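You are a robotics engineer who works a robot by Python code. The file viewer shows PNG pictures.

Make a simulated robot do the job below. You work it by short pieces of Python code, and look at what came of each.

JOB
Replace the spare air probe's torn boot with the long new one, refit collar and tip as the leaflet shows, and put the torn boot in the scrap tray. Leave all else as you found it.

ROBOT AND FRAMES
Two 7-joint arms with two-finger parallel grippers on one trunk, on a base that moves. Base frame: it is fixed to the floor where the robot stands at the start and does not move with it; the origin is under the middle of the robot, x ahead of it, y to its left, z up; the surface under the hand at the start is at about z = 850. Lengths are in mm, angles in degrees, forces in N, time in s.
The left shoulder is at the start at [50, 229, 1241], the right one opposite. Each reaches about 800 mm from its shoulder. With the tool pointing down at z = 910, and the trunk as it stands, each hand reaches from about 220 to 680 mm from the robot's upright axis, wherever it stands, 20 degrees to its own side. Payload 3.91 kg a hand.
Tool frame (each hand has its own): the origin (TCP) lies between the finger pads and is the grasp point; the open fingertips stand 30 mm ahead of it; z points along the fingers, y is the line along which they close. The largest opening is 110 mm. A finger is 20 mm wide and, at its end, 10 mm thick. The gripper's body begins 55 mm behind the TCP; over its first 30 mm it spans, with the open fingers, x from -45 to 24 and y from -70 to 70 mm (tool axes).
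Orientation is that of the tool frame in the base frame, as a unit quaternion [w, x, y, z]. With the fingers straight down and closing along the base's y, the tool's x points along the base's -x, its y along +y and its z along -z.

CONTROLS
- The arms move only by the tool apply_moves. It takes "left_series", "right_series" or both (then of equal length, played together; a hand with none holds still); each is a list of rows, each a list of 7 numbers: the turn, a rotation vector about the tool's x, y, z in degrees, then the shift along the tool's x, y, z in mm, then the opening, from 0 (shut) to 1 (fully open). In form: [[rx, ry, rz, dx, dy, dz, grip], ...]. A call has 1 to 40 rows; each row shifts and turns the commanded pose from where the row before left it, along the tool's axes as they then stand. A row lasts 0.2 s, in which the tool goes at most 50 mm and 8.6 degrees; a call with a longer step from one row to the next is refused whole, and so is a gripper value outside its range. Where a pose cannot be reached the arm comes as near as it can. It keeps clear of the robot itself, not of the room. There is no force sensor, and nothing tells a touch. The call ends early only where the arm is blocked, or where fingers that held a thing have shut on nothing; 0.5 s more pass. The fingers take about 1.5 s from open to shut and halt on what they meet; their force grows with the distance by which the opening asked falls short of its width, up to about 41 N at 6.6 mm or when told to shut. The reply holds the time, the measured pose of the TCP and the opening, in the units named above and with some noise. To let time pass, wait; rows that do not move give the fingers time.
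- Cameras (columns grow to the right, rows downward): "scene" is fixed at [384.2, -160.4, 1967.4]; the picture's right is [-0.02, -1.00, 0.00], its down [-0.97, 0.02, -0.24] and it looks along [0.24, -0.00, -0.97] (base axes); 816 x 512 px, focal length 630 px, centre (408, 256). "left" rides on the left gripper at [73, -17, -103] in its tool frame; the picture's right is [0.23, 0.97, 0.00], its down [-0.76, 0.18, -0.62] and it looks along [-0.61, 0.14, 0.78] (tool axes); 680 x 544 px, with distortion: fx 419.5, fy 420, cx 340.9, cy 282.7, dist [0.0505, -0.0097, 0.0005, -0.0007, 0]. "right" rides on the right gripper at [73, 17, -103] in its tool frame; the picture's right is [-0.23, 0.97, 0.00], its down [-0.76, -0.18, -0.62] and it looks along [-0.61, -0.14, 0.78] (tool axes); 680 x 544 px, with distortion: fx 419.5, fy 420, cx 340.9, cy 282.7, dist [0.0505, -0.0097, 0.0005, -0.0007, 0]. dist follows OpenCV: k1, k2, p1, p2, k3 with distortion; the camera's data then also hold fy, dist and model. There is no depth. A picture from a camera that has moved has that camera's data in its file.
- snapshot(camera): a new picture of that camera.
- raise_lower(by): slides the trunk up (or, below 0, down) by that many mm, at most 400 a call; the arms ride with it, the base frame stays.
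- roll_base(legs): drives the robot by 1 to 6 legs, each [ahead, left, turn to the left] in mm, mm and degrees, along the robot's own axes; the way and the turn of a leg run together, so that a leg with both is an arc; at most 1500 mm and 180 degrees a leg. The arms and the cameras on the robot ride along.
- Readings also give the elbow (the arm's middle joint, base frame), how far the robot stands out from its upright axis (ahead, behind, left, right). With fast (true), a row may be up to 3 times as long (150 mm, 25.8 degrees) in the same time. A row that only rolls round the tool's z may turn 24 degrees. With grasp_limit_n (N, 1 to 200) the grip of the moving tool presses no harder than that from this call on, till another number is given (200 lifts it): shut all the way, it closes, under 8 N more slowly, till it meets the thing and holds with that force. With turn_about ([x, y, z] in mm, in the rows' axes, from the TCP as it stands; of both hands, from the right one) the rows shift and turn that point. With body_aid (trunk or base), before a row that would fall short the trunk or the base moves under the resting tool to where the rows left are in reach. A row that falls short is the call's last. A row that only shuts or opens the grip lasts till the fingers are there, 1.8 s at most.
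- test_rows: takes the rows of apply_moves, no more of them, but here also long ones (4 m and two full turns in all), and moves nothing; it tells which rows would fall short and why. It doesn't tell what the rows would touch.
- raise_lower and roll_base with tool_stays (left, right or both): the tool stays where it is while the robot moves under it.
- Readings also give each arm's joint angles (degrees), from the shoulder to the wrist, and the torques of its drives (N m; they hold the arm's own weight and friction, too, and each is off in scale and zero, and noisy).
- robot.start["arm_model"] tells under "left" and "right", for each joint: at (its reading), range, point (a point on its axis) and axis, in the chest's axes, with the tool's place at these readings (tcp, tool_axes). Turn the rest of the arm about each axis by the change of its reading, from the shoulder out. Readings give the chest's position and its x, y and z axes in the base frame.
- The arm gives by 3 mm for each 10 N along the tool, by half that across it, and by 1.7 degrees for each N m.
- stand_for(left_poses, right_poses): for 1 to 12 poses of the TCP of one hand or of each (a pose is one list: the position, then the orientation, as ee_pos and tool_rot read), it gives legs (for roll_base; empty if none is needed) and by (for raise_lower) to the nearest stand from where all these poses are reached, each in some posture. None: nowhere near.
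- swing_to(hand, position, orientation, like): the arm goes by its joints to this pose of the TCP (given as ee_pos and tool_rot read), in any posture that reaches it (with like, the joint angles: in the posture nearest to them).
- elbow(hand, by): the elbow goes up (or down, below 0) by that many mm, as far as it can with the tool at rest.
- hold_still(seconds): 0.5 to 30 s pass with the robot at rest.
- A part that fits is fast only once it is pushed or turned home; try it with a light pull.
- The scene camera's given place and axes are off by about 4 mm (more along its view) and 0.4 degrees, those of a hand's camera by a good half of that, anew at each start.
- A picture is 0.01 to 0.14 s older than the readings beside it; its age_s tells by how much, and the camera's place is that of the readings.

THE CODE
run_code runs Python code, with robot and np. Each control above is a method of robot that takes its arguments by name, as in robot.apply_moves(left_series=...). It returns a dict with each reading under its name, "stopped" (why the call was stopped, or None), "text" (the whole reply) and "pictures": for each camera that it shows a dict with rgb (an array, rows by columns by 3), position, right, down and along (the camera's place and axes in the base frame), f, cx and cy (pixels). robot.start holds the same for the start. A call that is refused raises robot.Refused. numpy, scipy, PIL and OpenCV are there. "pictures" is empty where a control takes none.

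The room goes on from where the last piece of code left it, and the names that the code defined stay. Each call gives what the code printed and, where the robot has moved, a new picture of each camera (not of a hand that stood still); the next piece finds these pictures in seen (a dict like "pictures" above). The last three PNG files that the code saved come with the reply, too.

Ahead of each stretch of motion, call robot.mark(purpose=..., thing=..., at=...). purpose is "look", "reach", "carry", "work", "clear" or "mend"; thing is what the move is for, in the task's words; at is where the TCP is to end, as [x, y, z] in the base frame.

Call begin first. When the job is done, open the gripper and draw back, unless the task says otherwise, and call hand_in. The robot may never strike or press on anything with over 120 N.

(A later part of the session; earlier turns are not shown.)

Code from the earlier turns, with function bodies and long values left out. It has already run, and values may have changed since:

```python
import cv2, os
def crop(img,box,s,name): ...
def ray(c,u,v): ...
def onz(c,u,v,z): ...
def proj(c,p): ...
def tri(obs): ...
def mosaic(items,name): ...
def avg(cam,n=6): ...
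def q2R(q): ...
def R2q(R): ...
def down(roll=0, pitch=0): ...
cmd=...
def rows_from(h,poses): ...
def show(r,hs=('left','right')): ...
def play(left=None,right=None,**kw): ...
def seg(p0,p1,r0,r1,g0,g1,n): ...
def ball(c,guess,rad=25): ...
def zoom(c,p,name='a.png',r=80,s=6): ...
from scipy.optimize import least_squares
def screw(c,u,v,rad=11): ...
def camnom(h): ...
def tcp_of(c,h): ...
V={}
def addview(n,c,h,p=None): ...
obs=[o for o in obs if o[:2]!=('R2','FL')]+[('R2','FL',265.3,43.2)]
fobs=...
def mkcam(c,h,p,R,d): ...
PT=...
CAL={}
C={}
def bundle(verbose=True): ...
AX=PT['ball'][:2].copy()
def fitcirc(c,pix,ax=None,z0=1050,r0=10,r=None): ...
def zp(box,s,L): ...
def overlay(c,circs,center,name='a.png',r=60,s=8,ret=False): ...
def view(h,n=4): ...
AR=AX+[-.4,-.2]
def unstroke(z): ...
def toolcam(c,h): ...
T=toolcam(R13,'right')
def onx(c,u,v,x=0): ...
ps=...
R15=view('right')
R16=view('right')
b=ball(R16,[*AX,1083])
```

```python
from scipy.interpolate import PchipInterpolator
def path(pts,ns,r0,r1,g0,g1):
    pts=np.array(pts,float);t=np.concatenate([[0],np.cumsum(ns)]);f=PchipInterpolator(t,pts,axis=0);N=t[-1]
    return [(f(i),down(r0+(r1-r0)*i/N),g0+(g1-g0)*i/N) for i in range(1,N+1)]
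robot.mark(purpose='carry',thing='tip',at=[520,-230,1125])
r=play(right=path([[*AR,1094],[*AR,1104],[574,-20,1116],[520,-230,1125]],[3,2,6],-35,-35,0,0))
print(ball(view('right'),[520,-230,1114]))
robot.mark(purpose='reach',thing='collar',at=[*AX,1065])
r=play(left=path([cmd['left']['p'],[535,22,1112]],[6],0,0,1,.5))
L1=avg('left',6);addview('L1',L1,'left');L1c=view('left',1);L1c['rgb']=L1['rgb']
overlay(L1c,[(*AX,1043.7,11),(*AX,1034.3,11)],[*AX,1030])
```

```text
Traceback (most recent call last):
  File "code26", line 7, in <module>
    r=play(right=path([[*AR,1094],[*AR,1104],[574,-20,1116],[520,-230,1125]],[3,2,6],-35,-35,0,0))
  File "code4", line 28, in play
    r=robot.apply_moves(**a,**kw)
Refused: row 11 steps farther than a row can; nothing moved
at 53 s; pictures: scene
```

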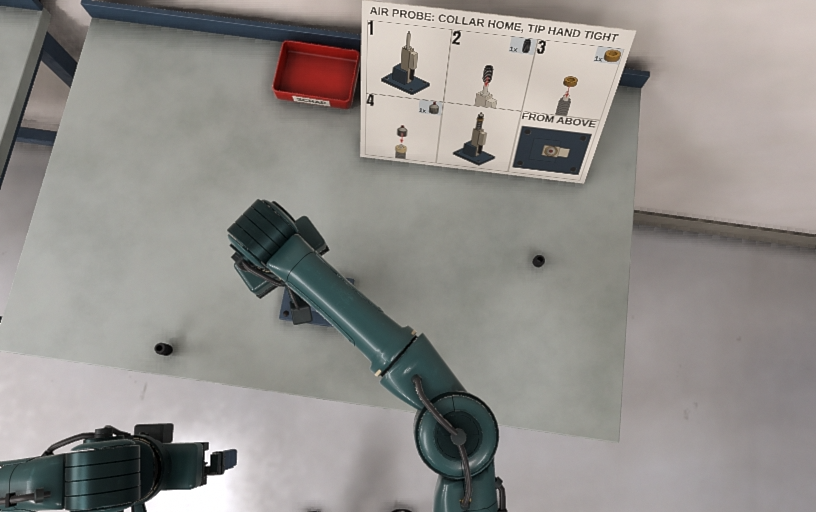

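```python
def path(pts,ns,r0,r1,g0,g1):
    pts=np.array(pts,float);t=np.concatenate([[0],np.cumsum(ns)]);N=t[-1]
    f=PchipInterpolator(np.concatenate([[-1],t,[N+1]]),np.vstack([pts[:1],pts,pts[-1:]]),axis=0)
    return [(f(i),down(r0+(r1-r0)*i/N),g0+(g1-g0)*i/N) for i in range(1,N+1)]
def maxstep(h,ps):
    a=np.array(rows_from(h,ps));return np.linalg.norm(a[:,3:6],axis=1).max().round(1),np.linalg.norm(a[:,:3],axis=1).max().round(1)
pr=path([[*AR,1094],[*AR,1104],[574,-20,1116],[520,-230,1125]],[3,2,7],-35,-35,0,0)
pl=path([cmd['left']['p'],[535,22,1112]],[8],0,0,1,.5)
print(maxstep('right',pr),maxstep('left',pl))
robot.mark(purpose='carry',thing='tip',at=[520,-230,1125])
r=play(right=pr)
print(ball(view('right'),[520,-230,1114]))
robot.mark(purpose='reach',thing='collar',at=[*AX,1065])
r=play(left=pl)
def look(n,h,k=6):
    c=avg(h,k);addview(n,c,h);p,R=tcp_of(c,h);print(n,'cam-derived',p.round(1));C[n]=mkcam(c,h,cmd[h]['p'],R,CAL[h]);return C[n]
L1=look('L1','left')
overlay(L1,[(*AX,1043.7,11),(*AX,1034.3,11)],[*AX,1030])
```

```text
(np.float64(42.9), np.float64(0.0)) (np.float64(43.0), np.float64(0.0))
t 55.5 stopped None
right [519.1, -230.7, 1125.4] cmd [ 520. -230. 1125.] roterr [-0.14  0.07  0.09] w 18.1 
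  q [98.0, 41.9, -88.4, 85.1, -84.4, 97.4, -171.3] 
  tau [15.75, -0.04, 5.38, -0.64, -0.01, 0.31, 0.06]
right cam-derived tcp [ 520.1 -232.4 1125. ]
(333.02843601895734, 243.6642969984202)
t 57.6 stopped None
left [534.7, 21.7, 1110.8] cmd [ 535.   22. 1112.] roterr [0.   0.   0.11] w 55.4 
  q [97.1, 10.0, -90.1, 67.2, 96.0, -93.8, 57.4] 
  tau [15.5, -0.33, 5.85, -0.74, -0.13, 0.13, 0.11]
L1 cam-derived [ 534.    21.1 1110.4]
box 223 166 8
at 58 s; pictures: scene, right, left, a.png
```

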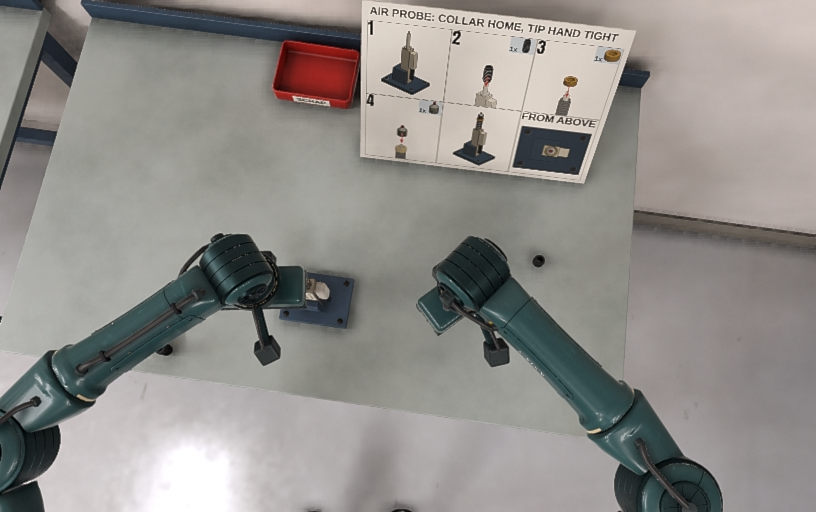

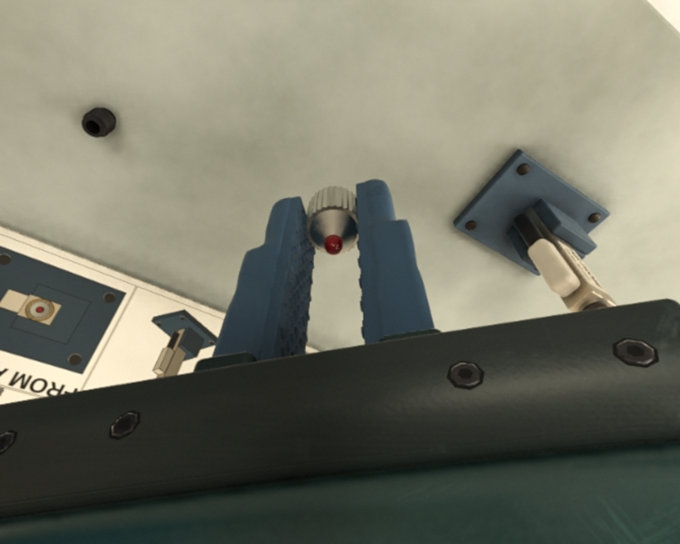

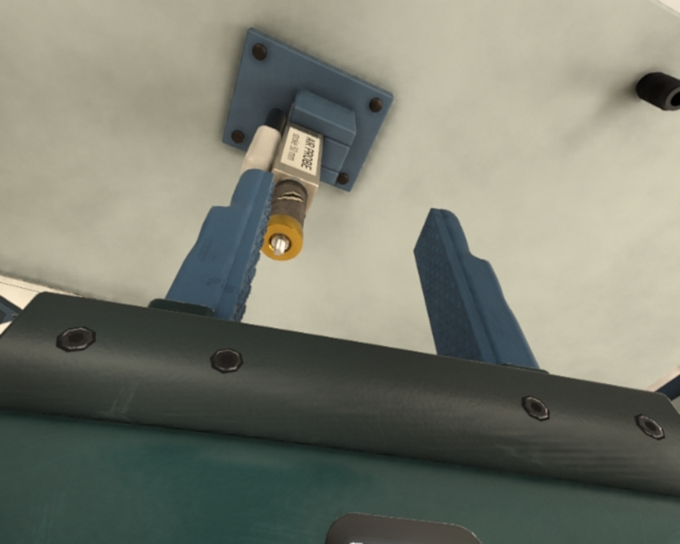

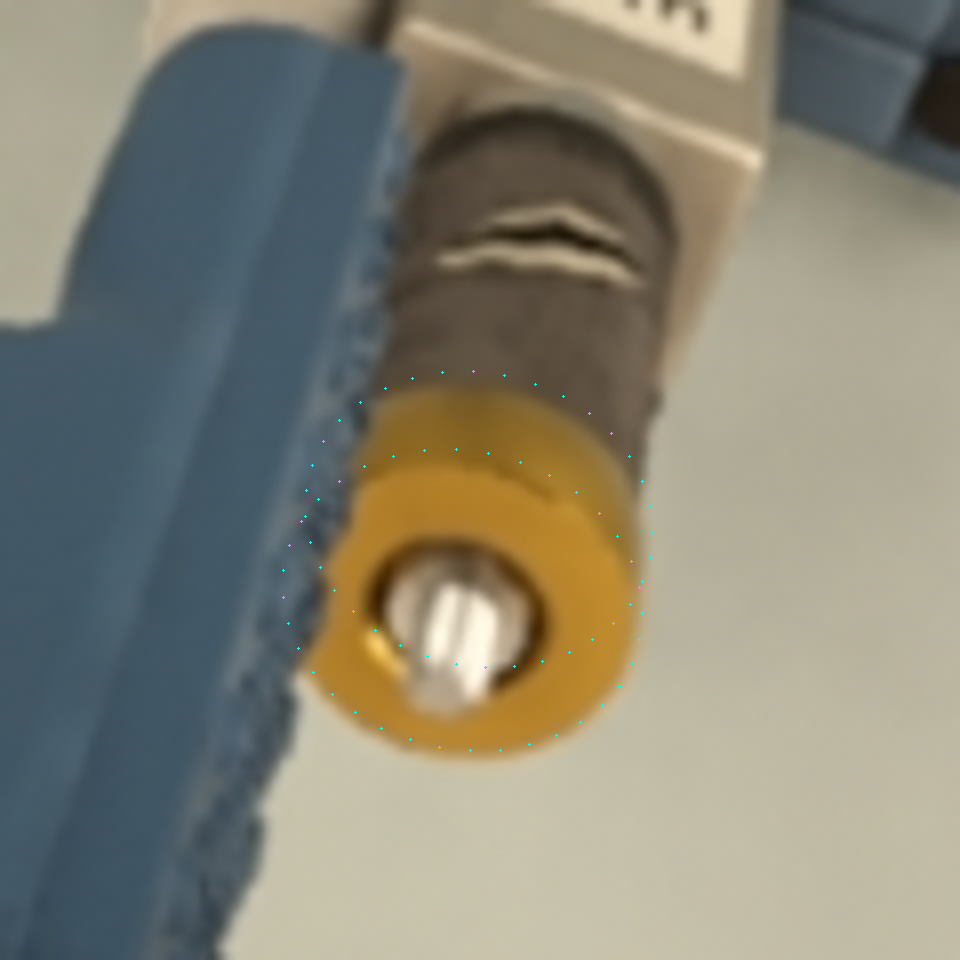

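```python
RP=look('RP','right')
r=play(left=path([cmd['left']['p'],[572,2,1100],[*AX,1088]],[2,2],0,0,.5,.35))
L2=look('L2','left')
overlay(L2,[(*AX,1043.7,11),(*AX,1034.3,11)],[*AX,1035])
for n in('L1','L2','RP'):
    for k in('NL','NR','FR','FL'):
        u,v=proj(C[n],PT[k])
        if v>12:
            try:print(n,k,(round(u,1),round(v,1)),screw(C[n],u,v,11))
            except Exception as e:print(n,k,'x')
```

```text
RP cam-derived [ 519.9 -232.2 1125.1]
t 58.8 stopped None
left [578.4, -0.6, 1087.5] cmd [ 578.1   -1.2 1088. ] roterr [-0.11  0.23  0.11] w 38.5 
  q [94.2, -1.2, -90.7, 45.1, 93.7, -92.7, 46.4] 
  tau [15.91, -0.02, 4.32, -0.24, -0.09, 0.11, 0.1]
L2 cam-derived [ 5.7810e+02 -9.0000e-01  1.0874e+03]
box 286 126 8
L1 NL (np.float64(375.2), np.float64(103.7)) (375.17, 104.85)
L1 NR (np.float64(258.7), np.float64(50.6)) (258.87, 51.64)
L1 FR (np.float64(237.6), np.float64(135.1)) (238.01, 137.56)
L1 FL (np.float64(342.4), np.float64(177.1)) (342.32, 178.29)
L2 NL (np.float64(425.6), np.float64(60.5)) (425.53, 58.27)
L2 FR (np.float64(267.3), np.float64(99.2)) (266.63, 99.43)
L2 FL (np.float64(382.6), np.float64(148.7)) (382.6, 147.85)
RP NL (np.float64(594.0), np.float64(217.6)) (593.24, 217.42)
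RP NR (np.float64(522.4), np.float64(169.1)) (522.65, 169.05)
RP FR (np.float64(470.7), np.float64(224.9)) (472.28, 227.76)
RP FL (np.float64(538.9), np.float64(265.7)) (531.23, 263.12)
at 59 s; pictures: scene, left, a.png
```

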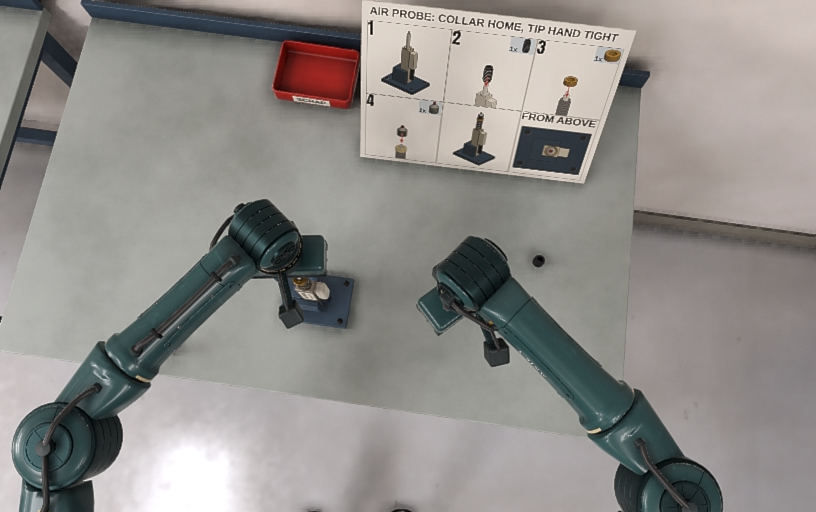

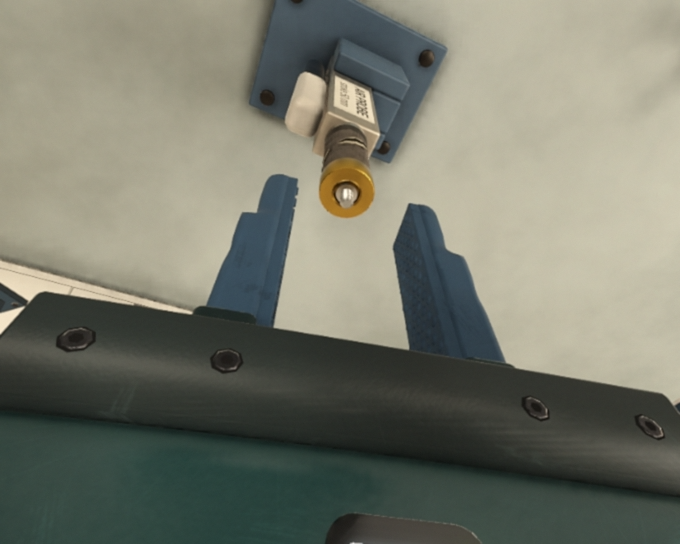

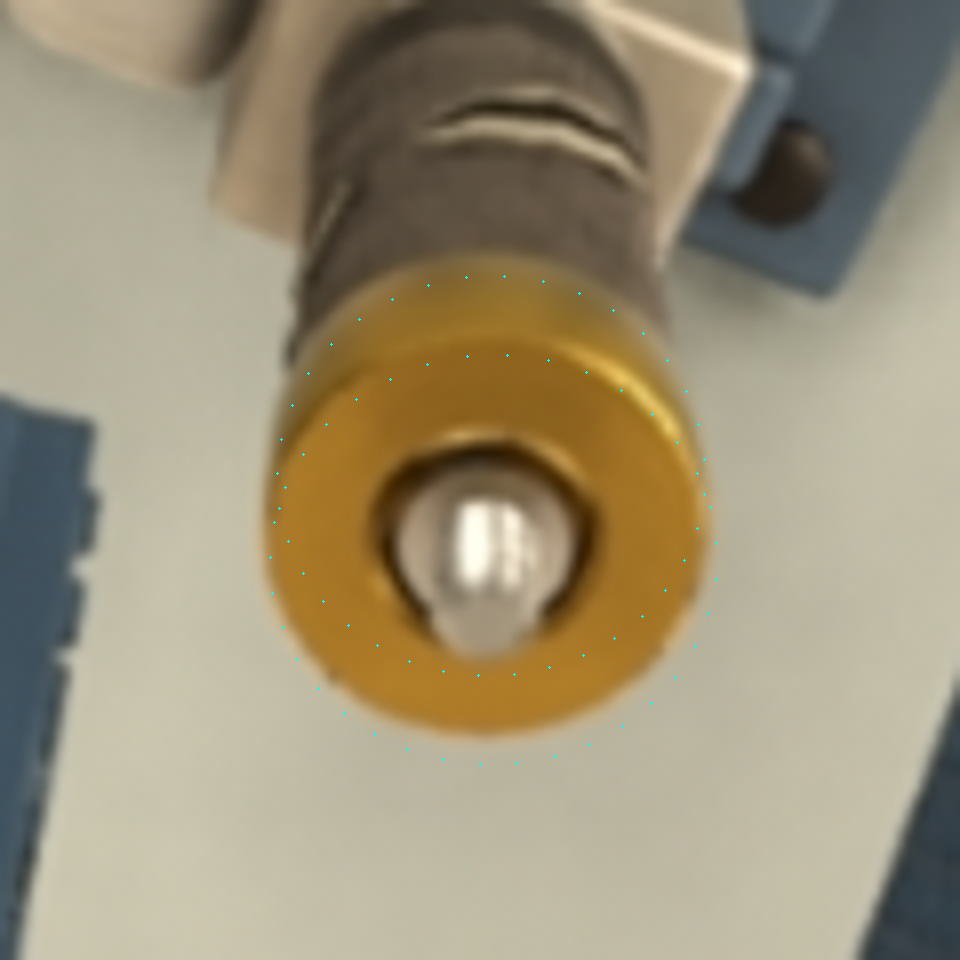

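```python
from scipy.ndimage import map_coordinates,gaussian_filter
def projN(c,Ps):
    q=np.array(Ps,float)-c['position'];q=np.stack([q@c['right'],q@c['down'],q@c['along']],1)
    K=np.array([[c['f'],0,c['cx']],[0,c['fy'],c['cy']],[0,0,1.]])
    return cv2.projectPoints(q,np.zeros(3),np.zeros(3),K,np.array(c['dist'],float))[0][:,0]
def rimfit(c,x,y,z,rad,arcs=((-85,85),),w=2.0,fixr=False,it=3):
    im=gaussian_filter(c['rgb'].astype(float),(.5,.5,0))
    a0=np.arctan2(y-c['position'][1],x-c['position'][0])
    A=a0+np.radians(np.concatenate([np.arange(a,b+1,5) for a,b in arcs]))
    for k in range(it):
        E=[];ds=np.linspace(-w,w,81)
        for a in A:
            Q=np.stack([x+(rad+ds)*np.cos(a),y+(rad+ds)*np.sin(a),z+0*ds],1);uv=projN(c,Q)
            pr=np.stack([map_coordinates(im[...,j],[uv[:,1],uv[:,0]],order=1) for j in range(3)],1)
            g=gaussian_filter(np.linalg.norm(np.gradient(pr,axis=0),axis=1),.2/(ds[1]-ds[0]));E.append(Q[g.argmax(),:2])
        E=np.array(E);r0=rad
        s=least_squares(lambda p:np.append(np.linalg.norm(E-p[:2],axis=1)-p[2],(p[2]-r0)*(100 if fixr else 0)),[x,y,rad],loss='soft_l1',f_scale=.1)
        x,y,rad=s.x;w=max(w*.6,.7)
    return np.array([x,y,rad]).round(2),round(float(np.median(abs(s.fun))),3)
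f2=rimfit(L2,*AX,1043.7,11);f1=rimfit(L1,*AX,1043.7,11,((-50,85),));print(f1,f2)
PT['col']=[*AX,1043.7]
obs+=[('L1','col',*proj(L1,[*f1[0][:2],1043.7])),('L2','col',*proj(L2,[*f2[0][:2],1043.7])),('L1','NL',375.17,104.85),('L1','NR',258.87,51.64),('L1','FR',237.7,136.6),('L2','NL',425.53,58.27),('L2','FR',267,97.8),('RP','NR',522.65,169.05),('RP','NL',593.6,217.4)]
V['RP']['p']=np.array([519.8,-231.2,1125.1]);V['L1']['p']=np.array([534.6,21.6,1111]);V['L2']['p']=np.array([578.2,-.9,1087.6])
mosaic([(L2['rgb'],(270,165,330,225),10),(L2['rgb'],(380,195,440,255),10)],'a.png')
mosaic([(L1['rgb'],(245,160,305,220),10),(L1['rgb'],(400,200,460,260),10)],'b.png')
bundle()
```

```text
(array([579.02,  -1.42,  10.72]), 0.068) (array([576.68,  -1.94,  10.8 ]), 0.038)
cost 11.0579851990827 n 72
{'right': array([-2.09,  2.09,  1.82,  0.09,  0.06, -0.14]), 'left': array([ 0.91, -2.6 , -3.22,  0.08, -0.04,  0.06])} [0.57 0.25 0.6  0.06 0.12 0.1  0.56 0.44 0.6  0.11 0.13 0.11] [-0.81  0.33 -3.2   0.03  0.06 -0.27] 0.19483012666256014 -0.3802321843200285
ball [ 578.03   -1.22 1065.7 ] [0.29 0.3  0.64]
NL [552.49  51.94 861.04] [0.34 0.44 1.34]
NR [536.41 -43.15 861.06] [0.34 0.35 1.34]
FR [603.28 -54.18 861.06] [0.37 0.34 1.34]
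FL [619.48  40.45 861.06] [0.51 0.55 1.34]
long [494.11 260.67 888.41] [0.62 0.91 1.4 ]
short [ 636.46 -400.62  871.52] [2.04 1.91 3.32]
col [ 576.9    -1.79 1044.64] [1.3  0.38 2.3 ]
{'L0': [-0.13, -0.03, -0.01, 0.0, 0.01, -0.0], 'R0': [-0.16, -0.18, -0.09, 0.01, 0.01, 0.0], 'R1': [0.25, -0.26, 0.06, -0.01, 0.01, -0.0], 'R2': [-0.0, 0.29, 0.02, 0.01, -0.02, -0.01], 'R3': [-0.25, -0.11, -0.16, 0.01, 0.02, 0.01], 'L1': [-0.31, -0.01, -0.06, -0.0, 0.01, 0.0], 'RP': [-0.01, 0.29, 0.15, -0.02, -0.01, -0.0], 'L2': [0.62, 0.01, 0.09, 0.0, -0.02, 0.0]}
[]
[ 0.2 -0.  -0.1 -0.5 -0.1  0.1 -0.4 -0.  -0.3  0.5  0.3 -0.   0.6 -0.3
  0.5  0.4 -0.9 -0.1 -0.2  0.2 -0.2 -0.1  0.2  0.   0.3 -0.3]
at 59 s; pictures: a.png, b.png
```

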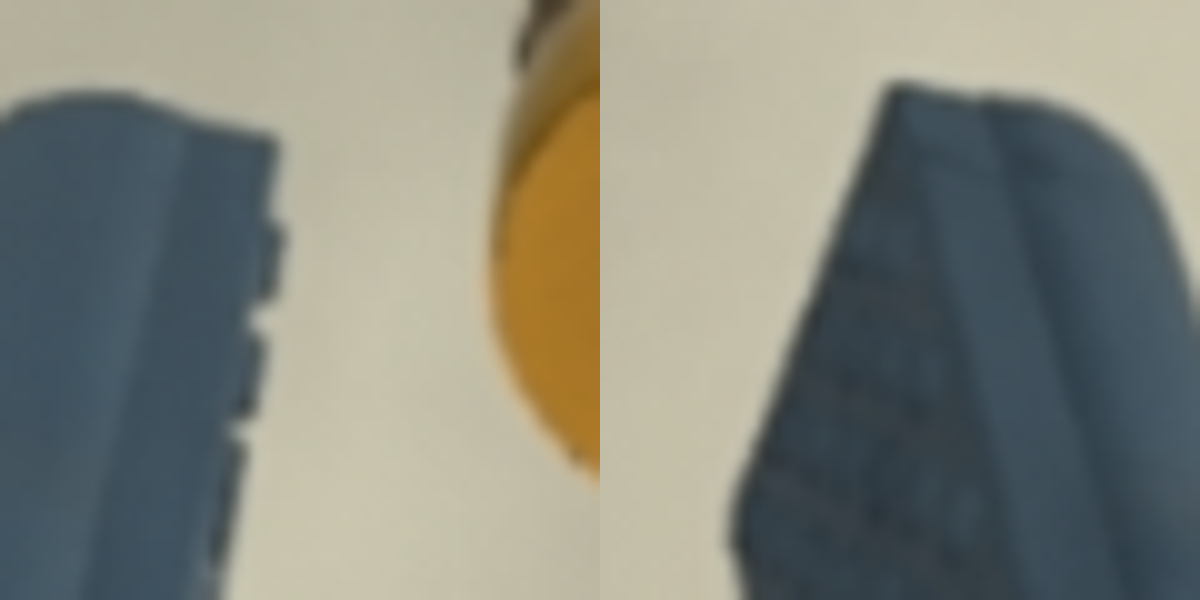

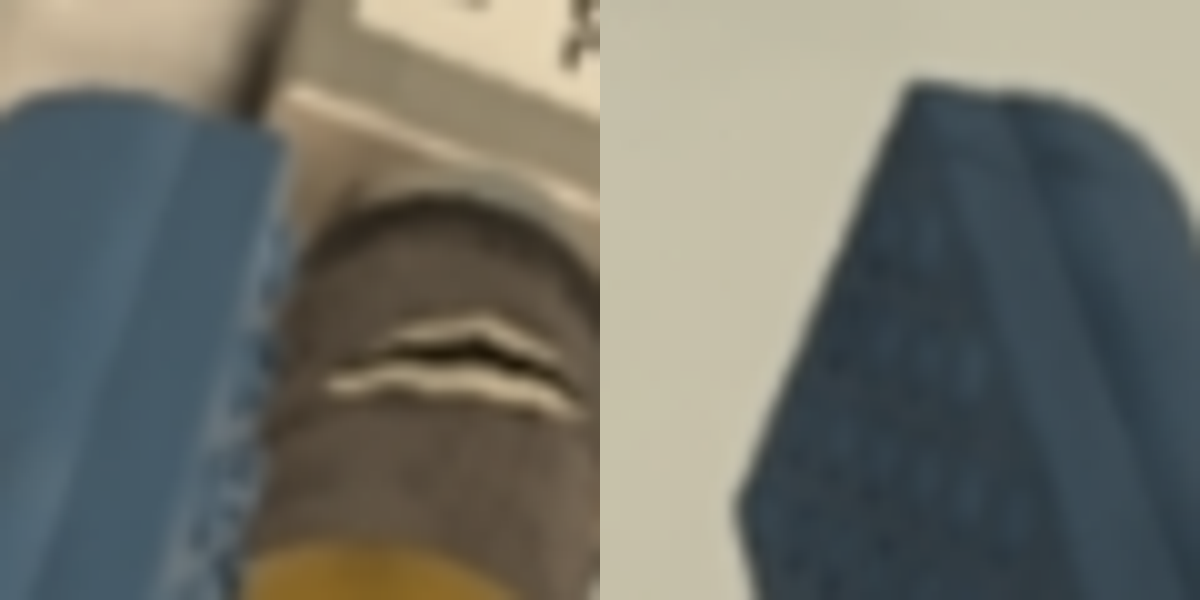

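```python
fobs+=[('left',38.5,1,-1,297.6,177.9),('left',38.5,1,1,408.3,202.3),('left',38.5,-1,1,392.1,246.8),('left',55.2,1,1,430.2,207.2),('left',55.2,-1,1,412.5,250.4)]
AL=np.array([577.0,-1.9])
r=play(left=path([cmd['left']['p'],[*AL,1065.5]],[3],0,0,.35,.31))
L3=look('L3','left');print(rimfit(L3,*AL,1043.7,11,((-60,60),)))
overlay(L3,[(*AL,1043.7,11),(*AL,1034.3,11)],[*AX,1038])
```

```text
t 59.8 stopped None
left [578.8, -1.1, 1064.8] cmd [ 577.    -1.9 1065.5] roterr [-0.11  0.23  0.  ] w 34.1 
  q [92.0, -1.0, -91.1, 46.0, 92.4, -90.8, 47.0] 
  tau [15.78, -0.35, 4.25, -0.26, -0.05, 0.08, 0.07]
L3 cam-derived [ 577.5   -2.  1065.9]
(array([577.11,  -1.54,  10.77]), 0.033)
box 289 160 8
at 60 s; pictures: scene, left, a.png
```

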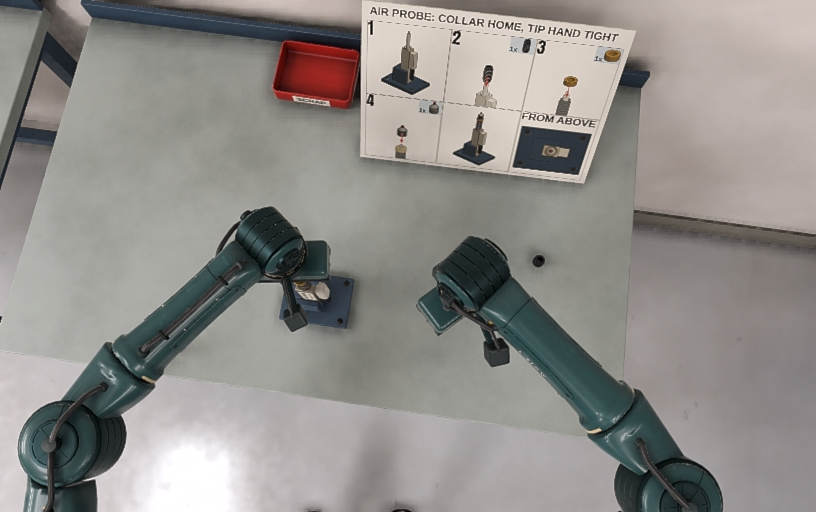

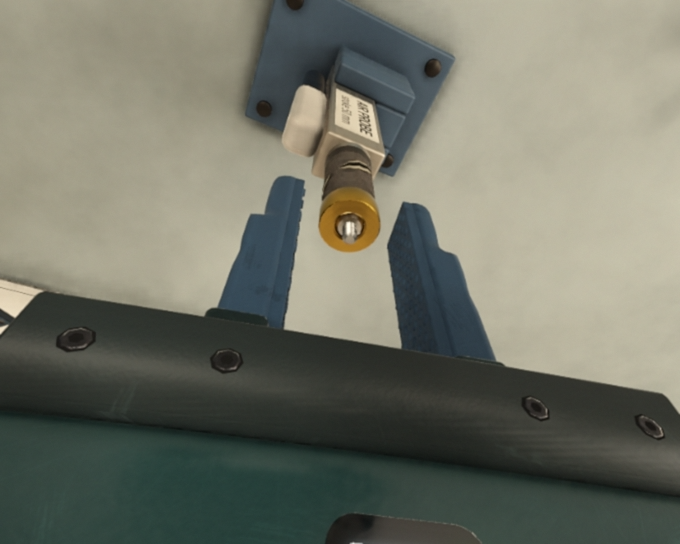

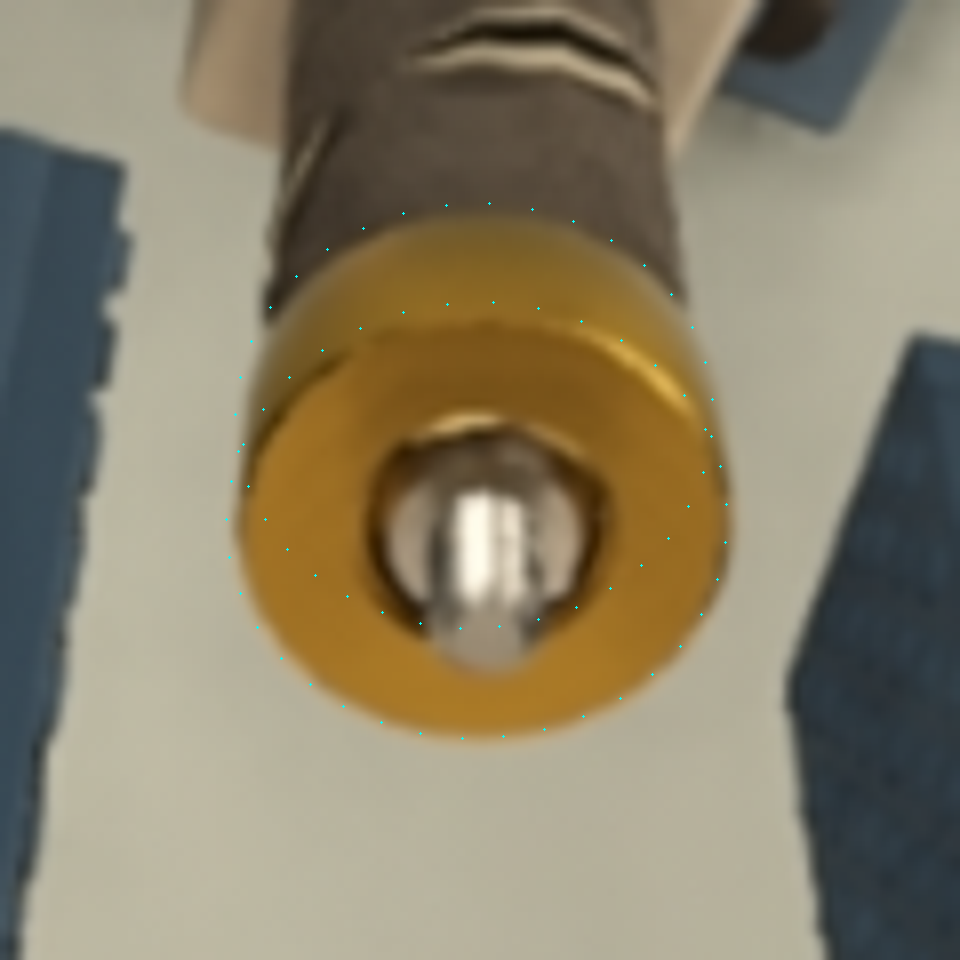

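```python
r=play(left=[([*AL,1065.5],down(0),0)])
TL=toolcam(L3,'left')
def inhand(h='left',n=4):
    c=view(h,n);return c,toolcam(c,h)
L4,t4=inhand();print(rimfit(t4,0,0,21.8,10.8,((-50,50),),fixr=True))
robot.mark(purpose='work',thing='collar',at=[*AL,1095])
r=play(left=seg([*AL,1065.5],[*AL,1073.5],0,0,0,0,5))
L5,t5=inhand();print(rimfit(t5,0,0,21.8,10.8,((-50,50),),fixr=True))
mosaic([(L4['rgb'],(295,130,405,270),7),(L5['rgb'],(295,130,405,270),7)],'a.png')
```

```text
t 60.6 stopped None
left [576.5, -1.7, 1064.8] cmd [ 577.    -1.9 1065.5] roterr [-0.11  0.23  0.  ] w 20.2 
  q [92.0, -0.9, -91.1, 46.4, 92.4, -90.9, 47.2] 
  tau [15.8, -1.48, 4.4, -0.36, 0.02, 0.36, 0.02]
left cam-derived tcp [ 576.4   -2.6 1065.8]
(array([-0.63, -0.26, 10.8 ]), 0.04)
t 61.9 stopped None
left [577.2, -1.6, 1074.9] cmd [ 577.    -1.9 1073.5] roterr [-0.11  0.23  0.  ] w 20.2 
  q [92.7, -0.8, -90.6, 46.3, 92.6, -91.7, 47.2] 
  tau [15.85, -0.89, 4.37, -0.58, 0.0, 0.03, 0.04]
left cam-derived tcp [ 576.4   -2.1 1073.5]
(array([-0.64, -0.26, 10.8 ]), 0.034)
at 62 s; pictures: scene, left, a.png
```

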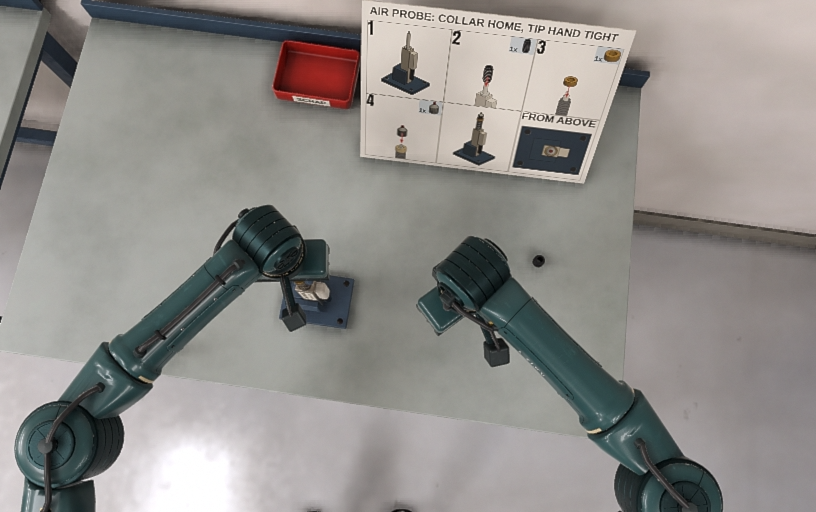

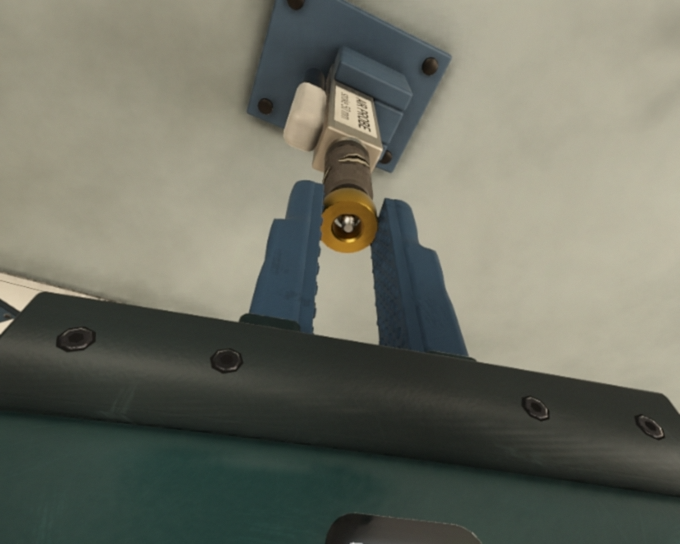

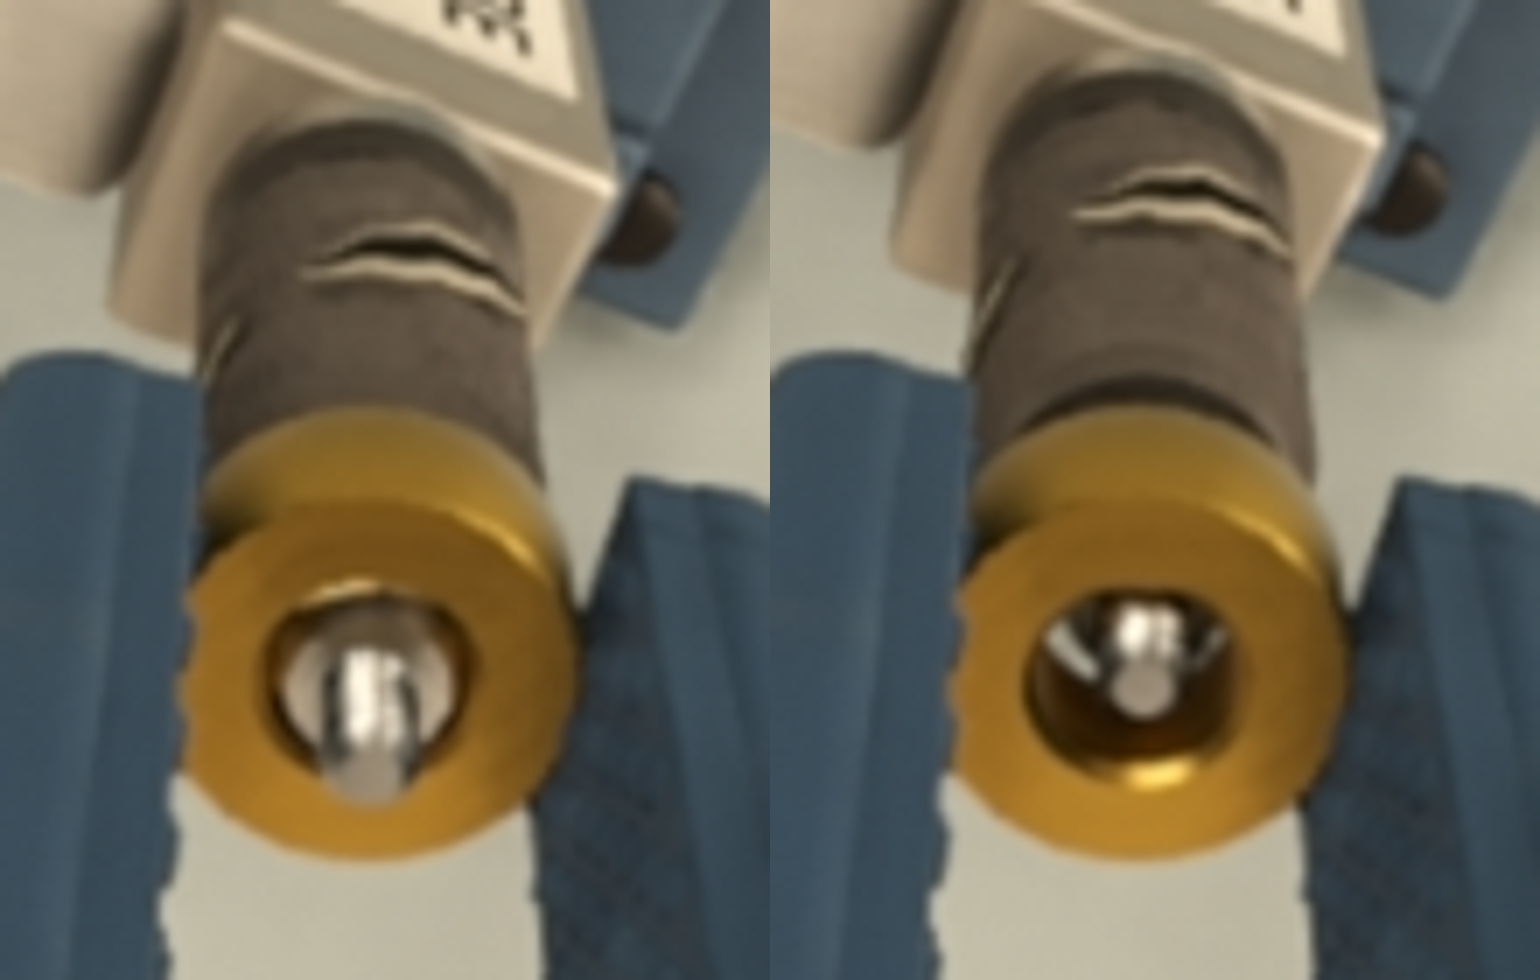

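```python
r=play(left=seg([*AL,1073.5],[*AL,1093],0,0,0,0,8))
L6,t6=inhand();f=rimfit(t6,0,0,21.8,10.8,((-50,50),),fixr=True);print(f)
CP=np.array([515.,132.])
if abs(f[0][0]+.64)<.8:
    robot.mark(purpose='carry',thing='collar',at=[*CP,882])
    pl=path([[*AL,1093],[560,50,1098],[520,125,1020],[*CP,892]],[3,4,5],0,0,0,0);print(maxstep('left',pl))
    r=play(left=pl)
    L7=look('L7','left')
    mosaic([(L6['rgb'],(295,130,405,270),7),(L7['rgb'],(295,130,405,270),7)],'a.png')
```

```text
t 63.8 stopped None
left [577.1, -0.6, 1090.3] cmd [ 577.    -1.9 1093. ] roterr [-0.11  0.23  0.  ] w 20.2 
  q [94.2, -1.2, -89.5, 45.5, 92.9, -93.5, 46.7] 
  tau [16.35, -0.73, 4.6, -0.65, -0.01, -0.02, 0.02]
left cam-derived tcp [ 577.5   -1.8 1092.3]
(array([-0.64, -0.27, 10.8 ]), 0.035)
(np.float64(34.3), np.float64(0.0))
t 66.5 stopped None
left [514.2, 132.0, 890.8] cmd [515. 132. 892.] roterr [0.   0.23 0.  ] w 20.2 
  q [77.2, 26.2, -100.1, 77.1, 82.2, -72.5, 53.0] 
  tau [13.78, -0.83, 6.27, 0.57, -0.13, 0.1, 0.05]
L7 cam-derived [514.5 131.8 890.5]
at 67 s; pictures: scene, left, a.png
```

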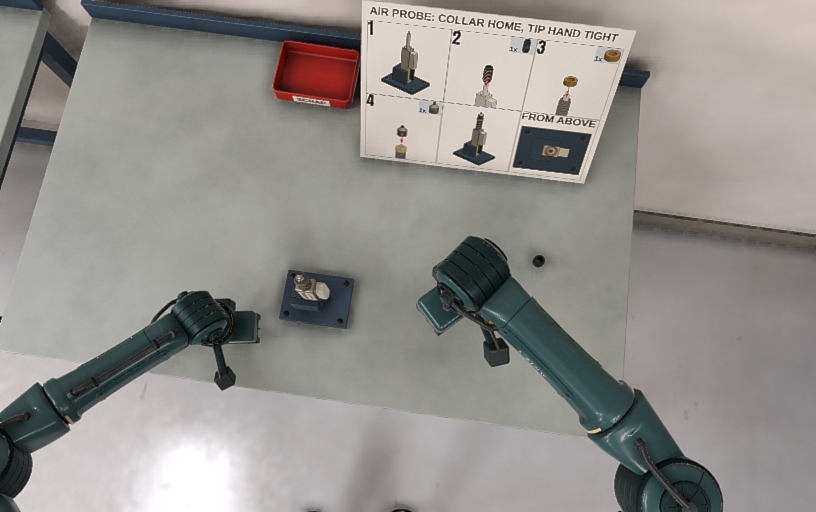

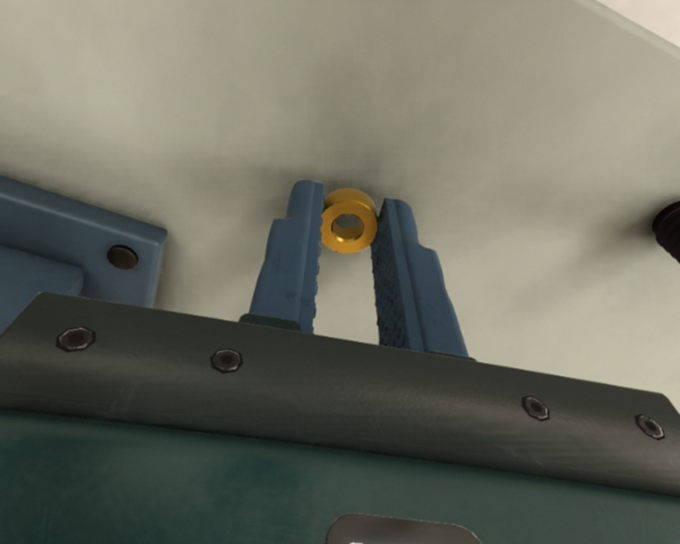

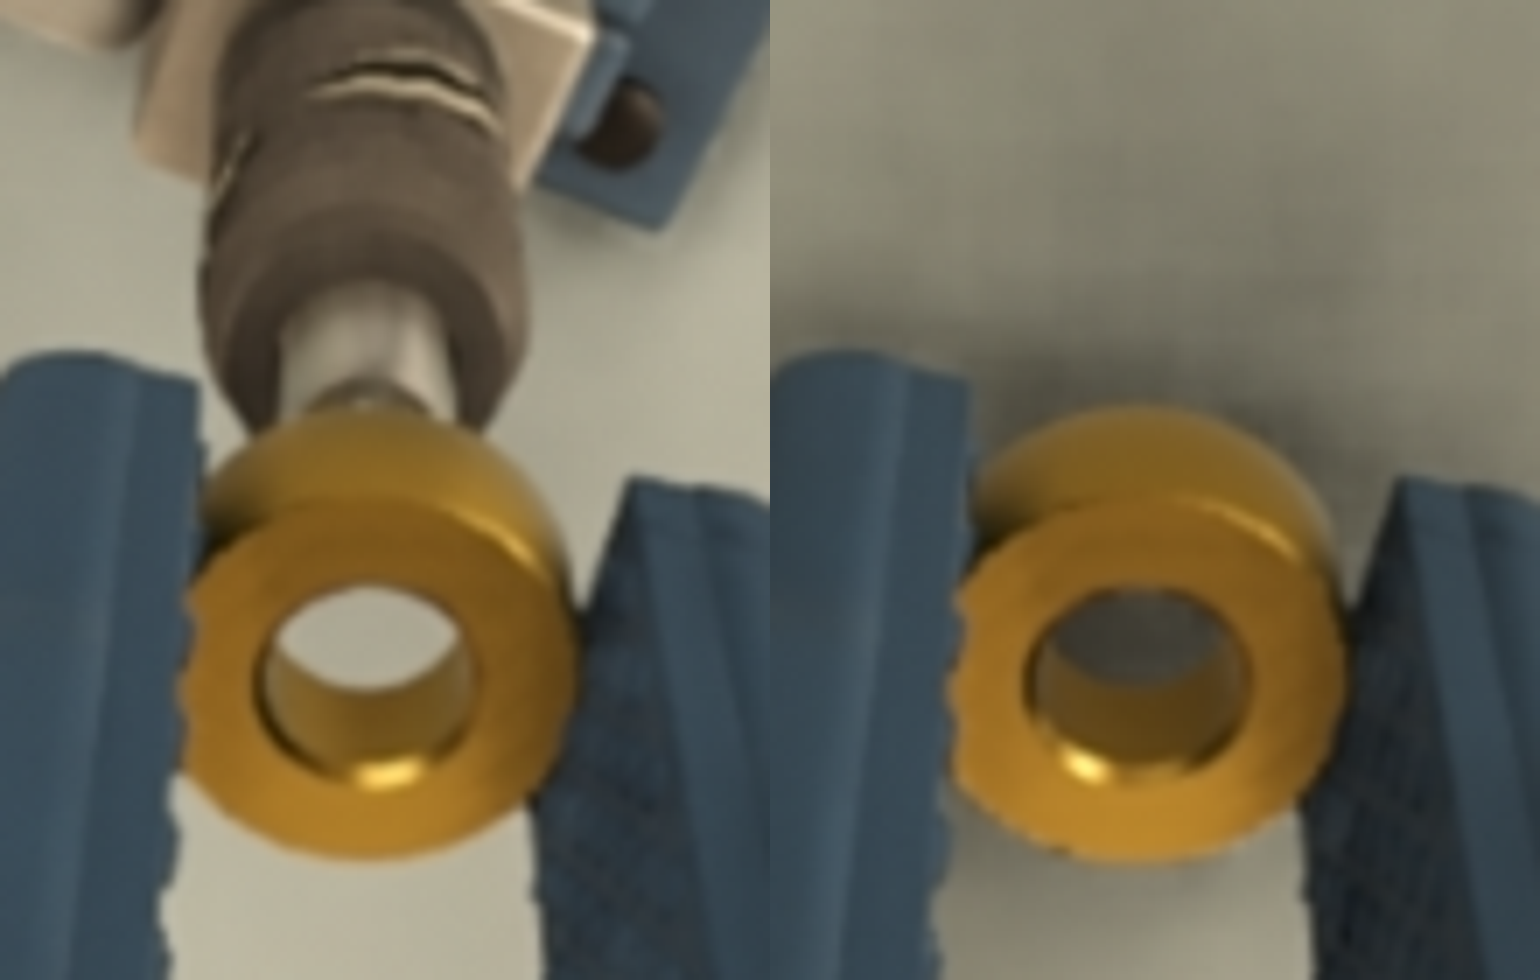

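```python
r=play(left=path([[*CP,892],[*CP,881.5]],[3],0,0,0,0))
L8=look('L8','left');print(rimfit(toolcam(L8,'left'),0,0,21.8,10.8,((-50,50),),fixr=True))
s7=screw(L7,122,257,19);s8=screw(L8,*proj(L8,PT['NL']),21);print(s7,proj(L7,PT['NL']),s8,proj(L8,PT['NL']))
```

```text
t 67.4 stopped None
left [514.3, 130.9, 880.8] cmd [515.  132.  881.5] roterr [-0.11  0.23  0.  ] w 20.2 
  q [76.2, 25.6, -100.2, 75.8, 81.5, -71.7, 52.7] 
  tau [13.62, -0.98, 5.59, 0.26, -0.09, 0.15, 0.02]
L8 cam-derived [516.2 131.4 881.2]
(array([-0.77, -0.17, 10.8 ]), 0.072)
(122.64, 258.04) [126.60855524 254.38382282] (113.93, 272.24) [114.99068495 270.42983044]
at 67 s; pictures: scene, left
```

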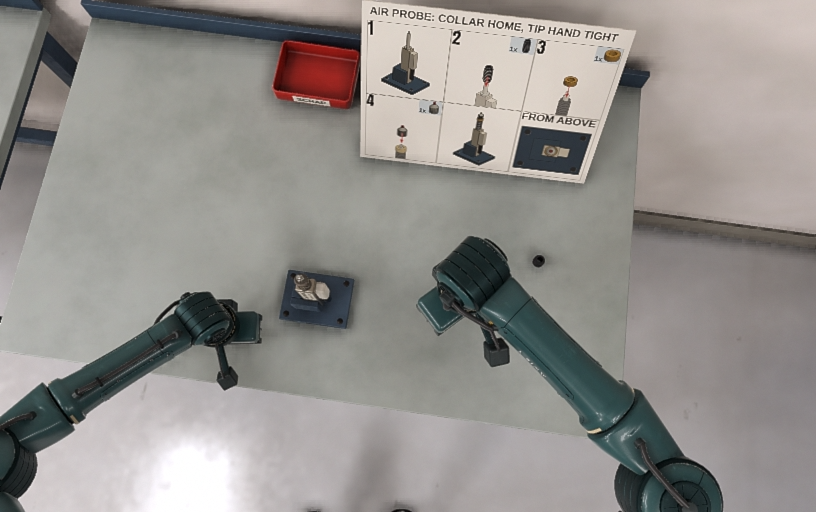

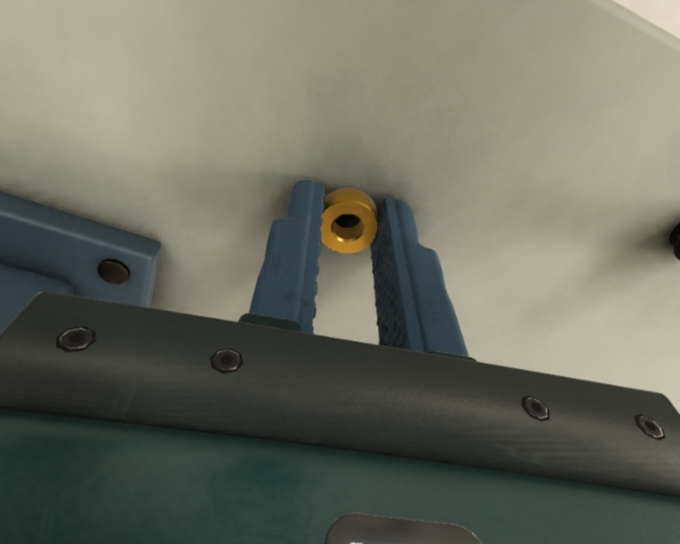

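```python
robot.mark(purpose='clear',thing='collar',at=[*CP,920])
r=play(left=[([*CP,881.5],down(0),.33)])
L9=look('L9','left');print(rimfit(toolcam(L9,'left'),0,0,21.8,10.8,((-70,70),),fixr=True))
robot.mark(purpose='reach',thing='torn boot',at=[*AL,1042])
pl=path([[*CP,881.5],[*CP,915],[522,118,1050],[560,35,1102],[*AL,1092],[*AL,1070]],[2,4,3,2,2],0,0,.33,.33);print(maxstep('left',pl))
r=play(left=pl)
L10=look('L10','left')
overlay(L10,[(*AL,1034,8.5),(*AL,1030,10.5),(*AL,1000,10.5),(*AL,1053,1.5)],[*AX,1025])
```

```text
t 68.0 stopped None
left [514.3, 130.9, 880.7] cmd [515.  132.  881.5] roterr [-0.11  0.23  0.  ] w 36.4 
  q [76.2, 25.6, -100.2, 75.8, 81.5, -71.7, 52.7] 
  tau [14.24, -0.22, 5.63, 0.68, -0.04, 0.11, 0.08]
L9 cam-derived [516.2 131.4 881.1]
(array([-0.83, -0.13, 10.8 ]), 0.063)
(np.float64(42.1), np.float64(0.0))
t 71.1 stopped None
left [576.2, -0.5, 1069.7] cmd [ 577.    -1.9 1070. ] roterr [0.11 0.   0.  ] w 36.4 
  q [92.4, -0.6, -90.9, 46.9, 92.3, -91.0, 47.6] 
  tau [15.65, -0.21, 4.5, -0.94, -0.08, 0.09, 0.04]
L10 cam-derived [ 577.    -3.  1068.3]
box 288 137 8
at 71 s; pictures: scene, left, a.png
```

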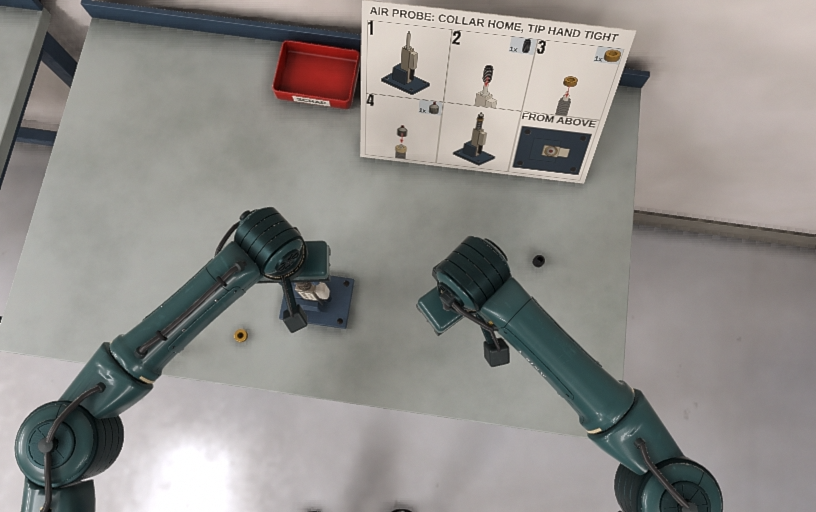

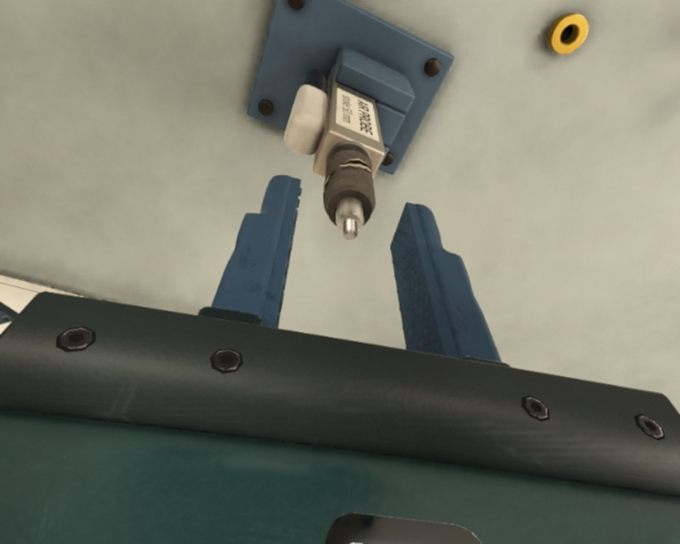

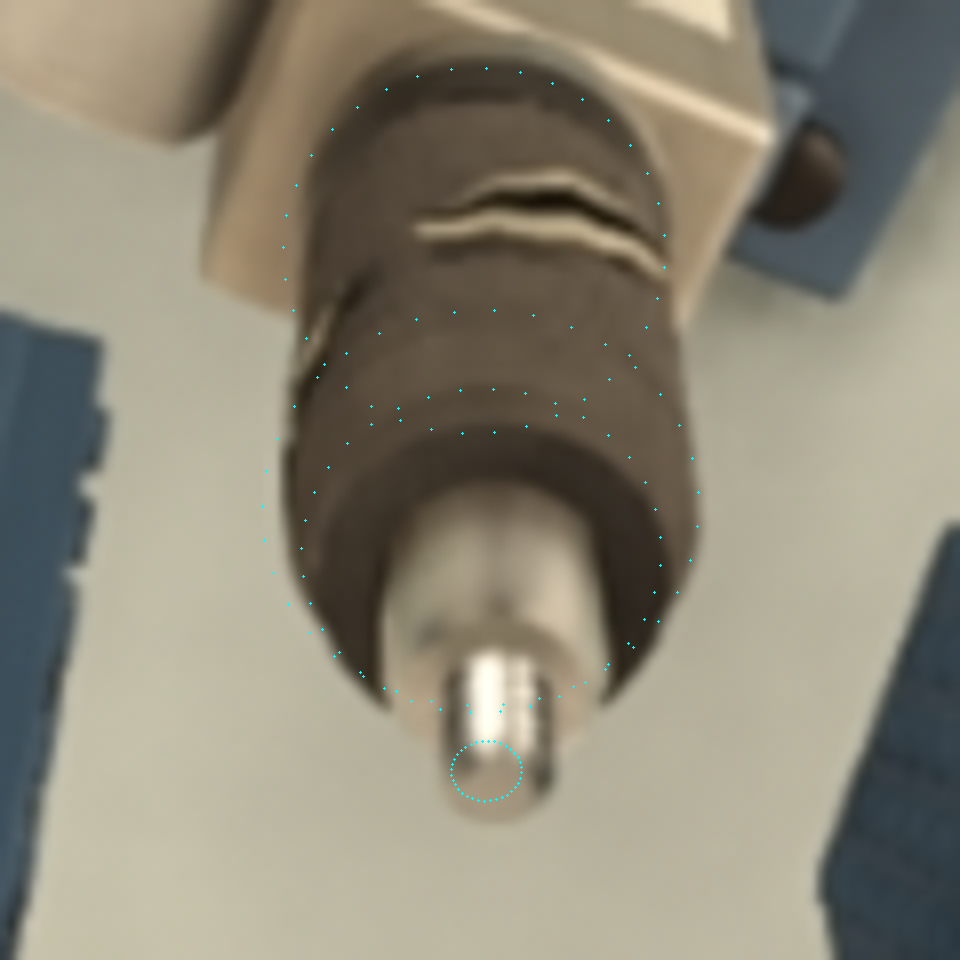

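```python
AL2=np.array([577.4,-1.6])
pl=path([cmd['left']['p'],[*AL2,1042]],[3],0,0,.33,.3);pl+=[(pl[-1][0],pl[-1][1],0)]
r=play(left=pl)
L11,t11=inhand()
robot.mark(purpose='work',thing='torn boot',at=[*AL2,1110])
r=play(left=seg([*AL2,1042],[*AL2,1052],0,0,0,0,5))
L12,t12=inhand()
mosaic([(L11['rgb'],(295,140,405,310),6),(L12['rgb'],(295,140,405,310),6)],'a.png')
```

```text
t 72.6 stopped None
left [577.9, -1.1, 1042.7] cmd [ 577.4   -1.6 1042. ] roterr [0.11 0.11 0.  ] w 18.3 
  q [89.7, -0.6, -92.6, 46.8, 91.6, -88.0, 47.4] 
  tau [15.44, -0.97, 4.34, -0.56, -0.1, 0.08, 0.03]
left cam-derived tcp [ 576.9   -1.9 1042.7]
t 74.0 stopped None
left [578.1, -1.4, 1051.8] cmd [ 577.4   -1.6 1052. ] roterr [0.11 0.11 0.  ] w 18.3 
  q [90.6, -0.7, -91.9, 46.7, 91.8, -89.1, 47.3] 
  tau [16.24, -1.19, 4.43, -0.29, -0.01, -0.05, 0.05]
left cam-derived tcp [ 577.8   -2.1 1051.4]
at 74 s; pictures: scene, left, a.png
```

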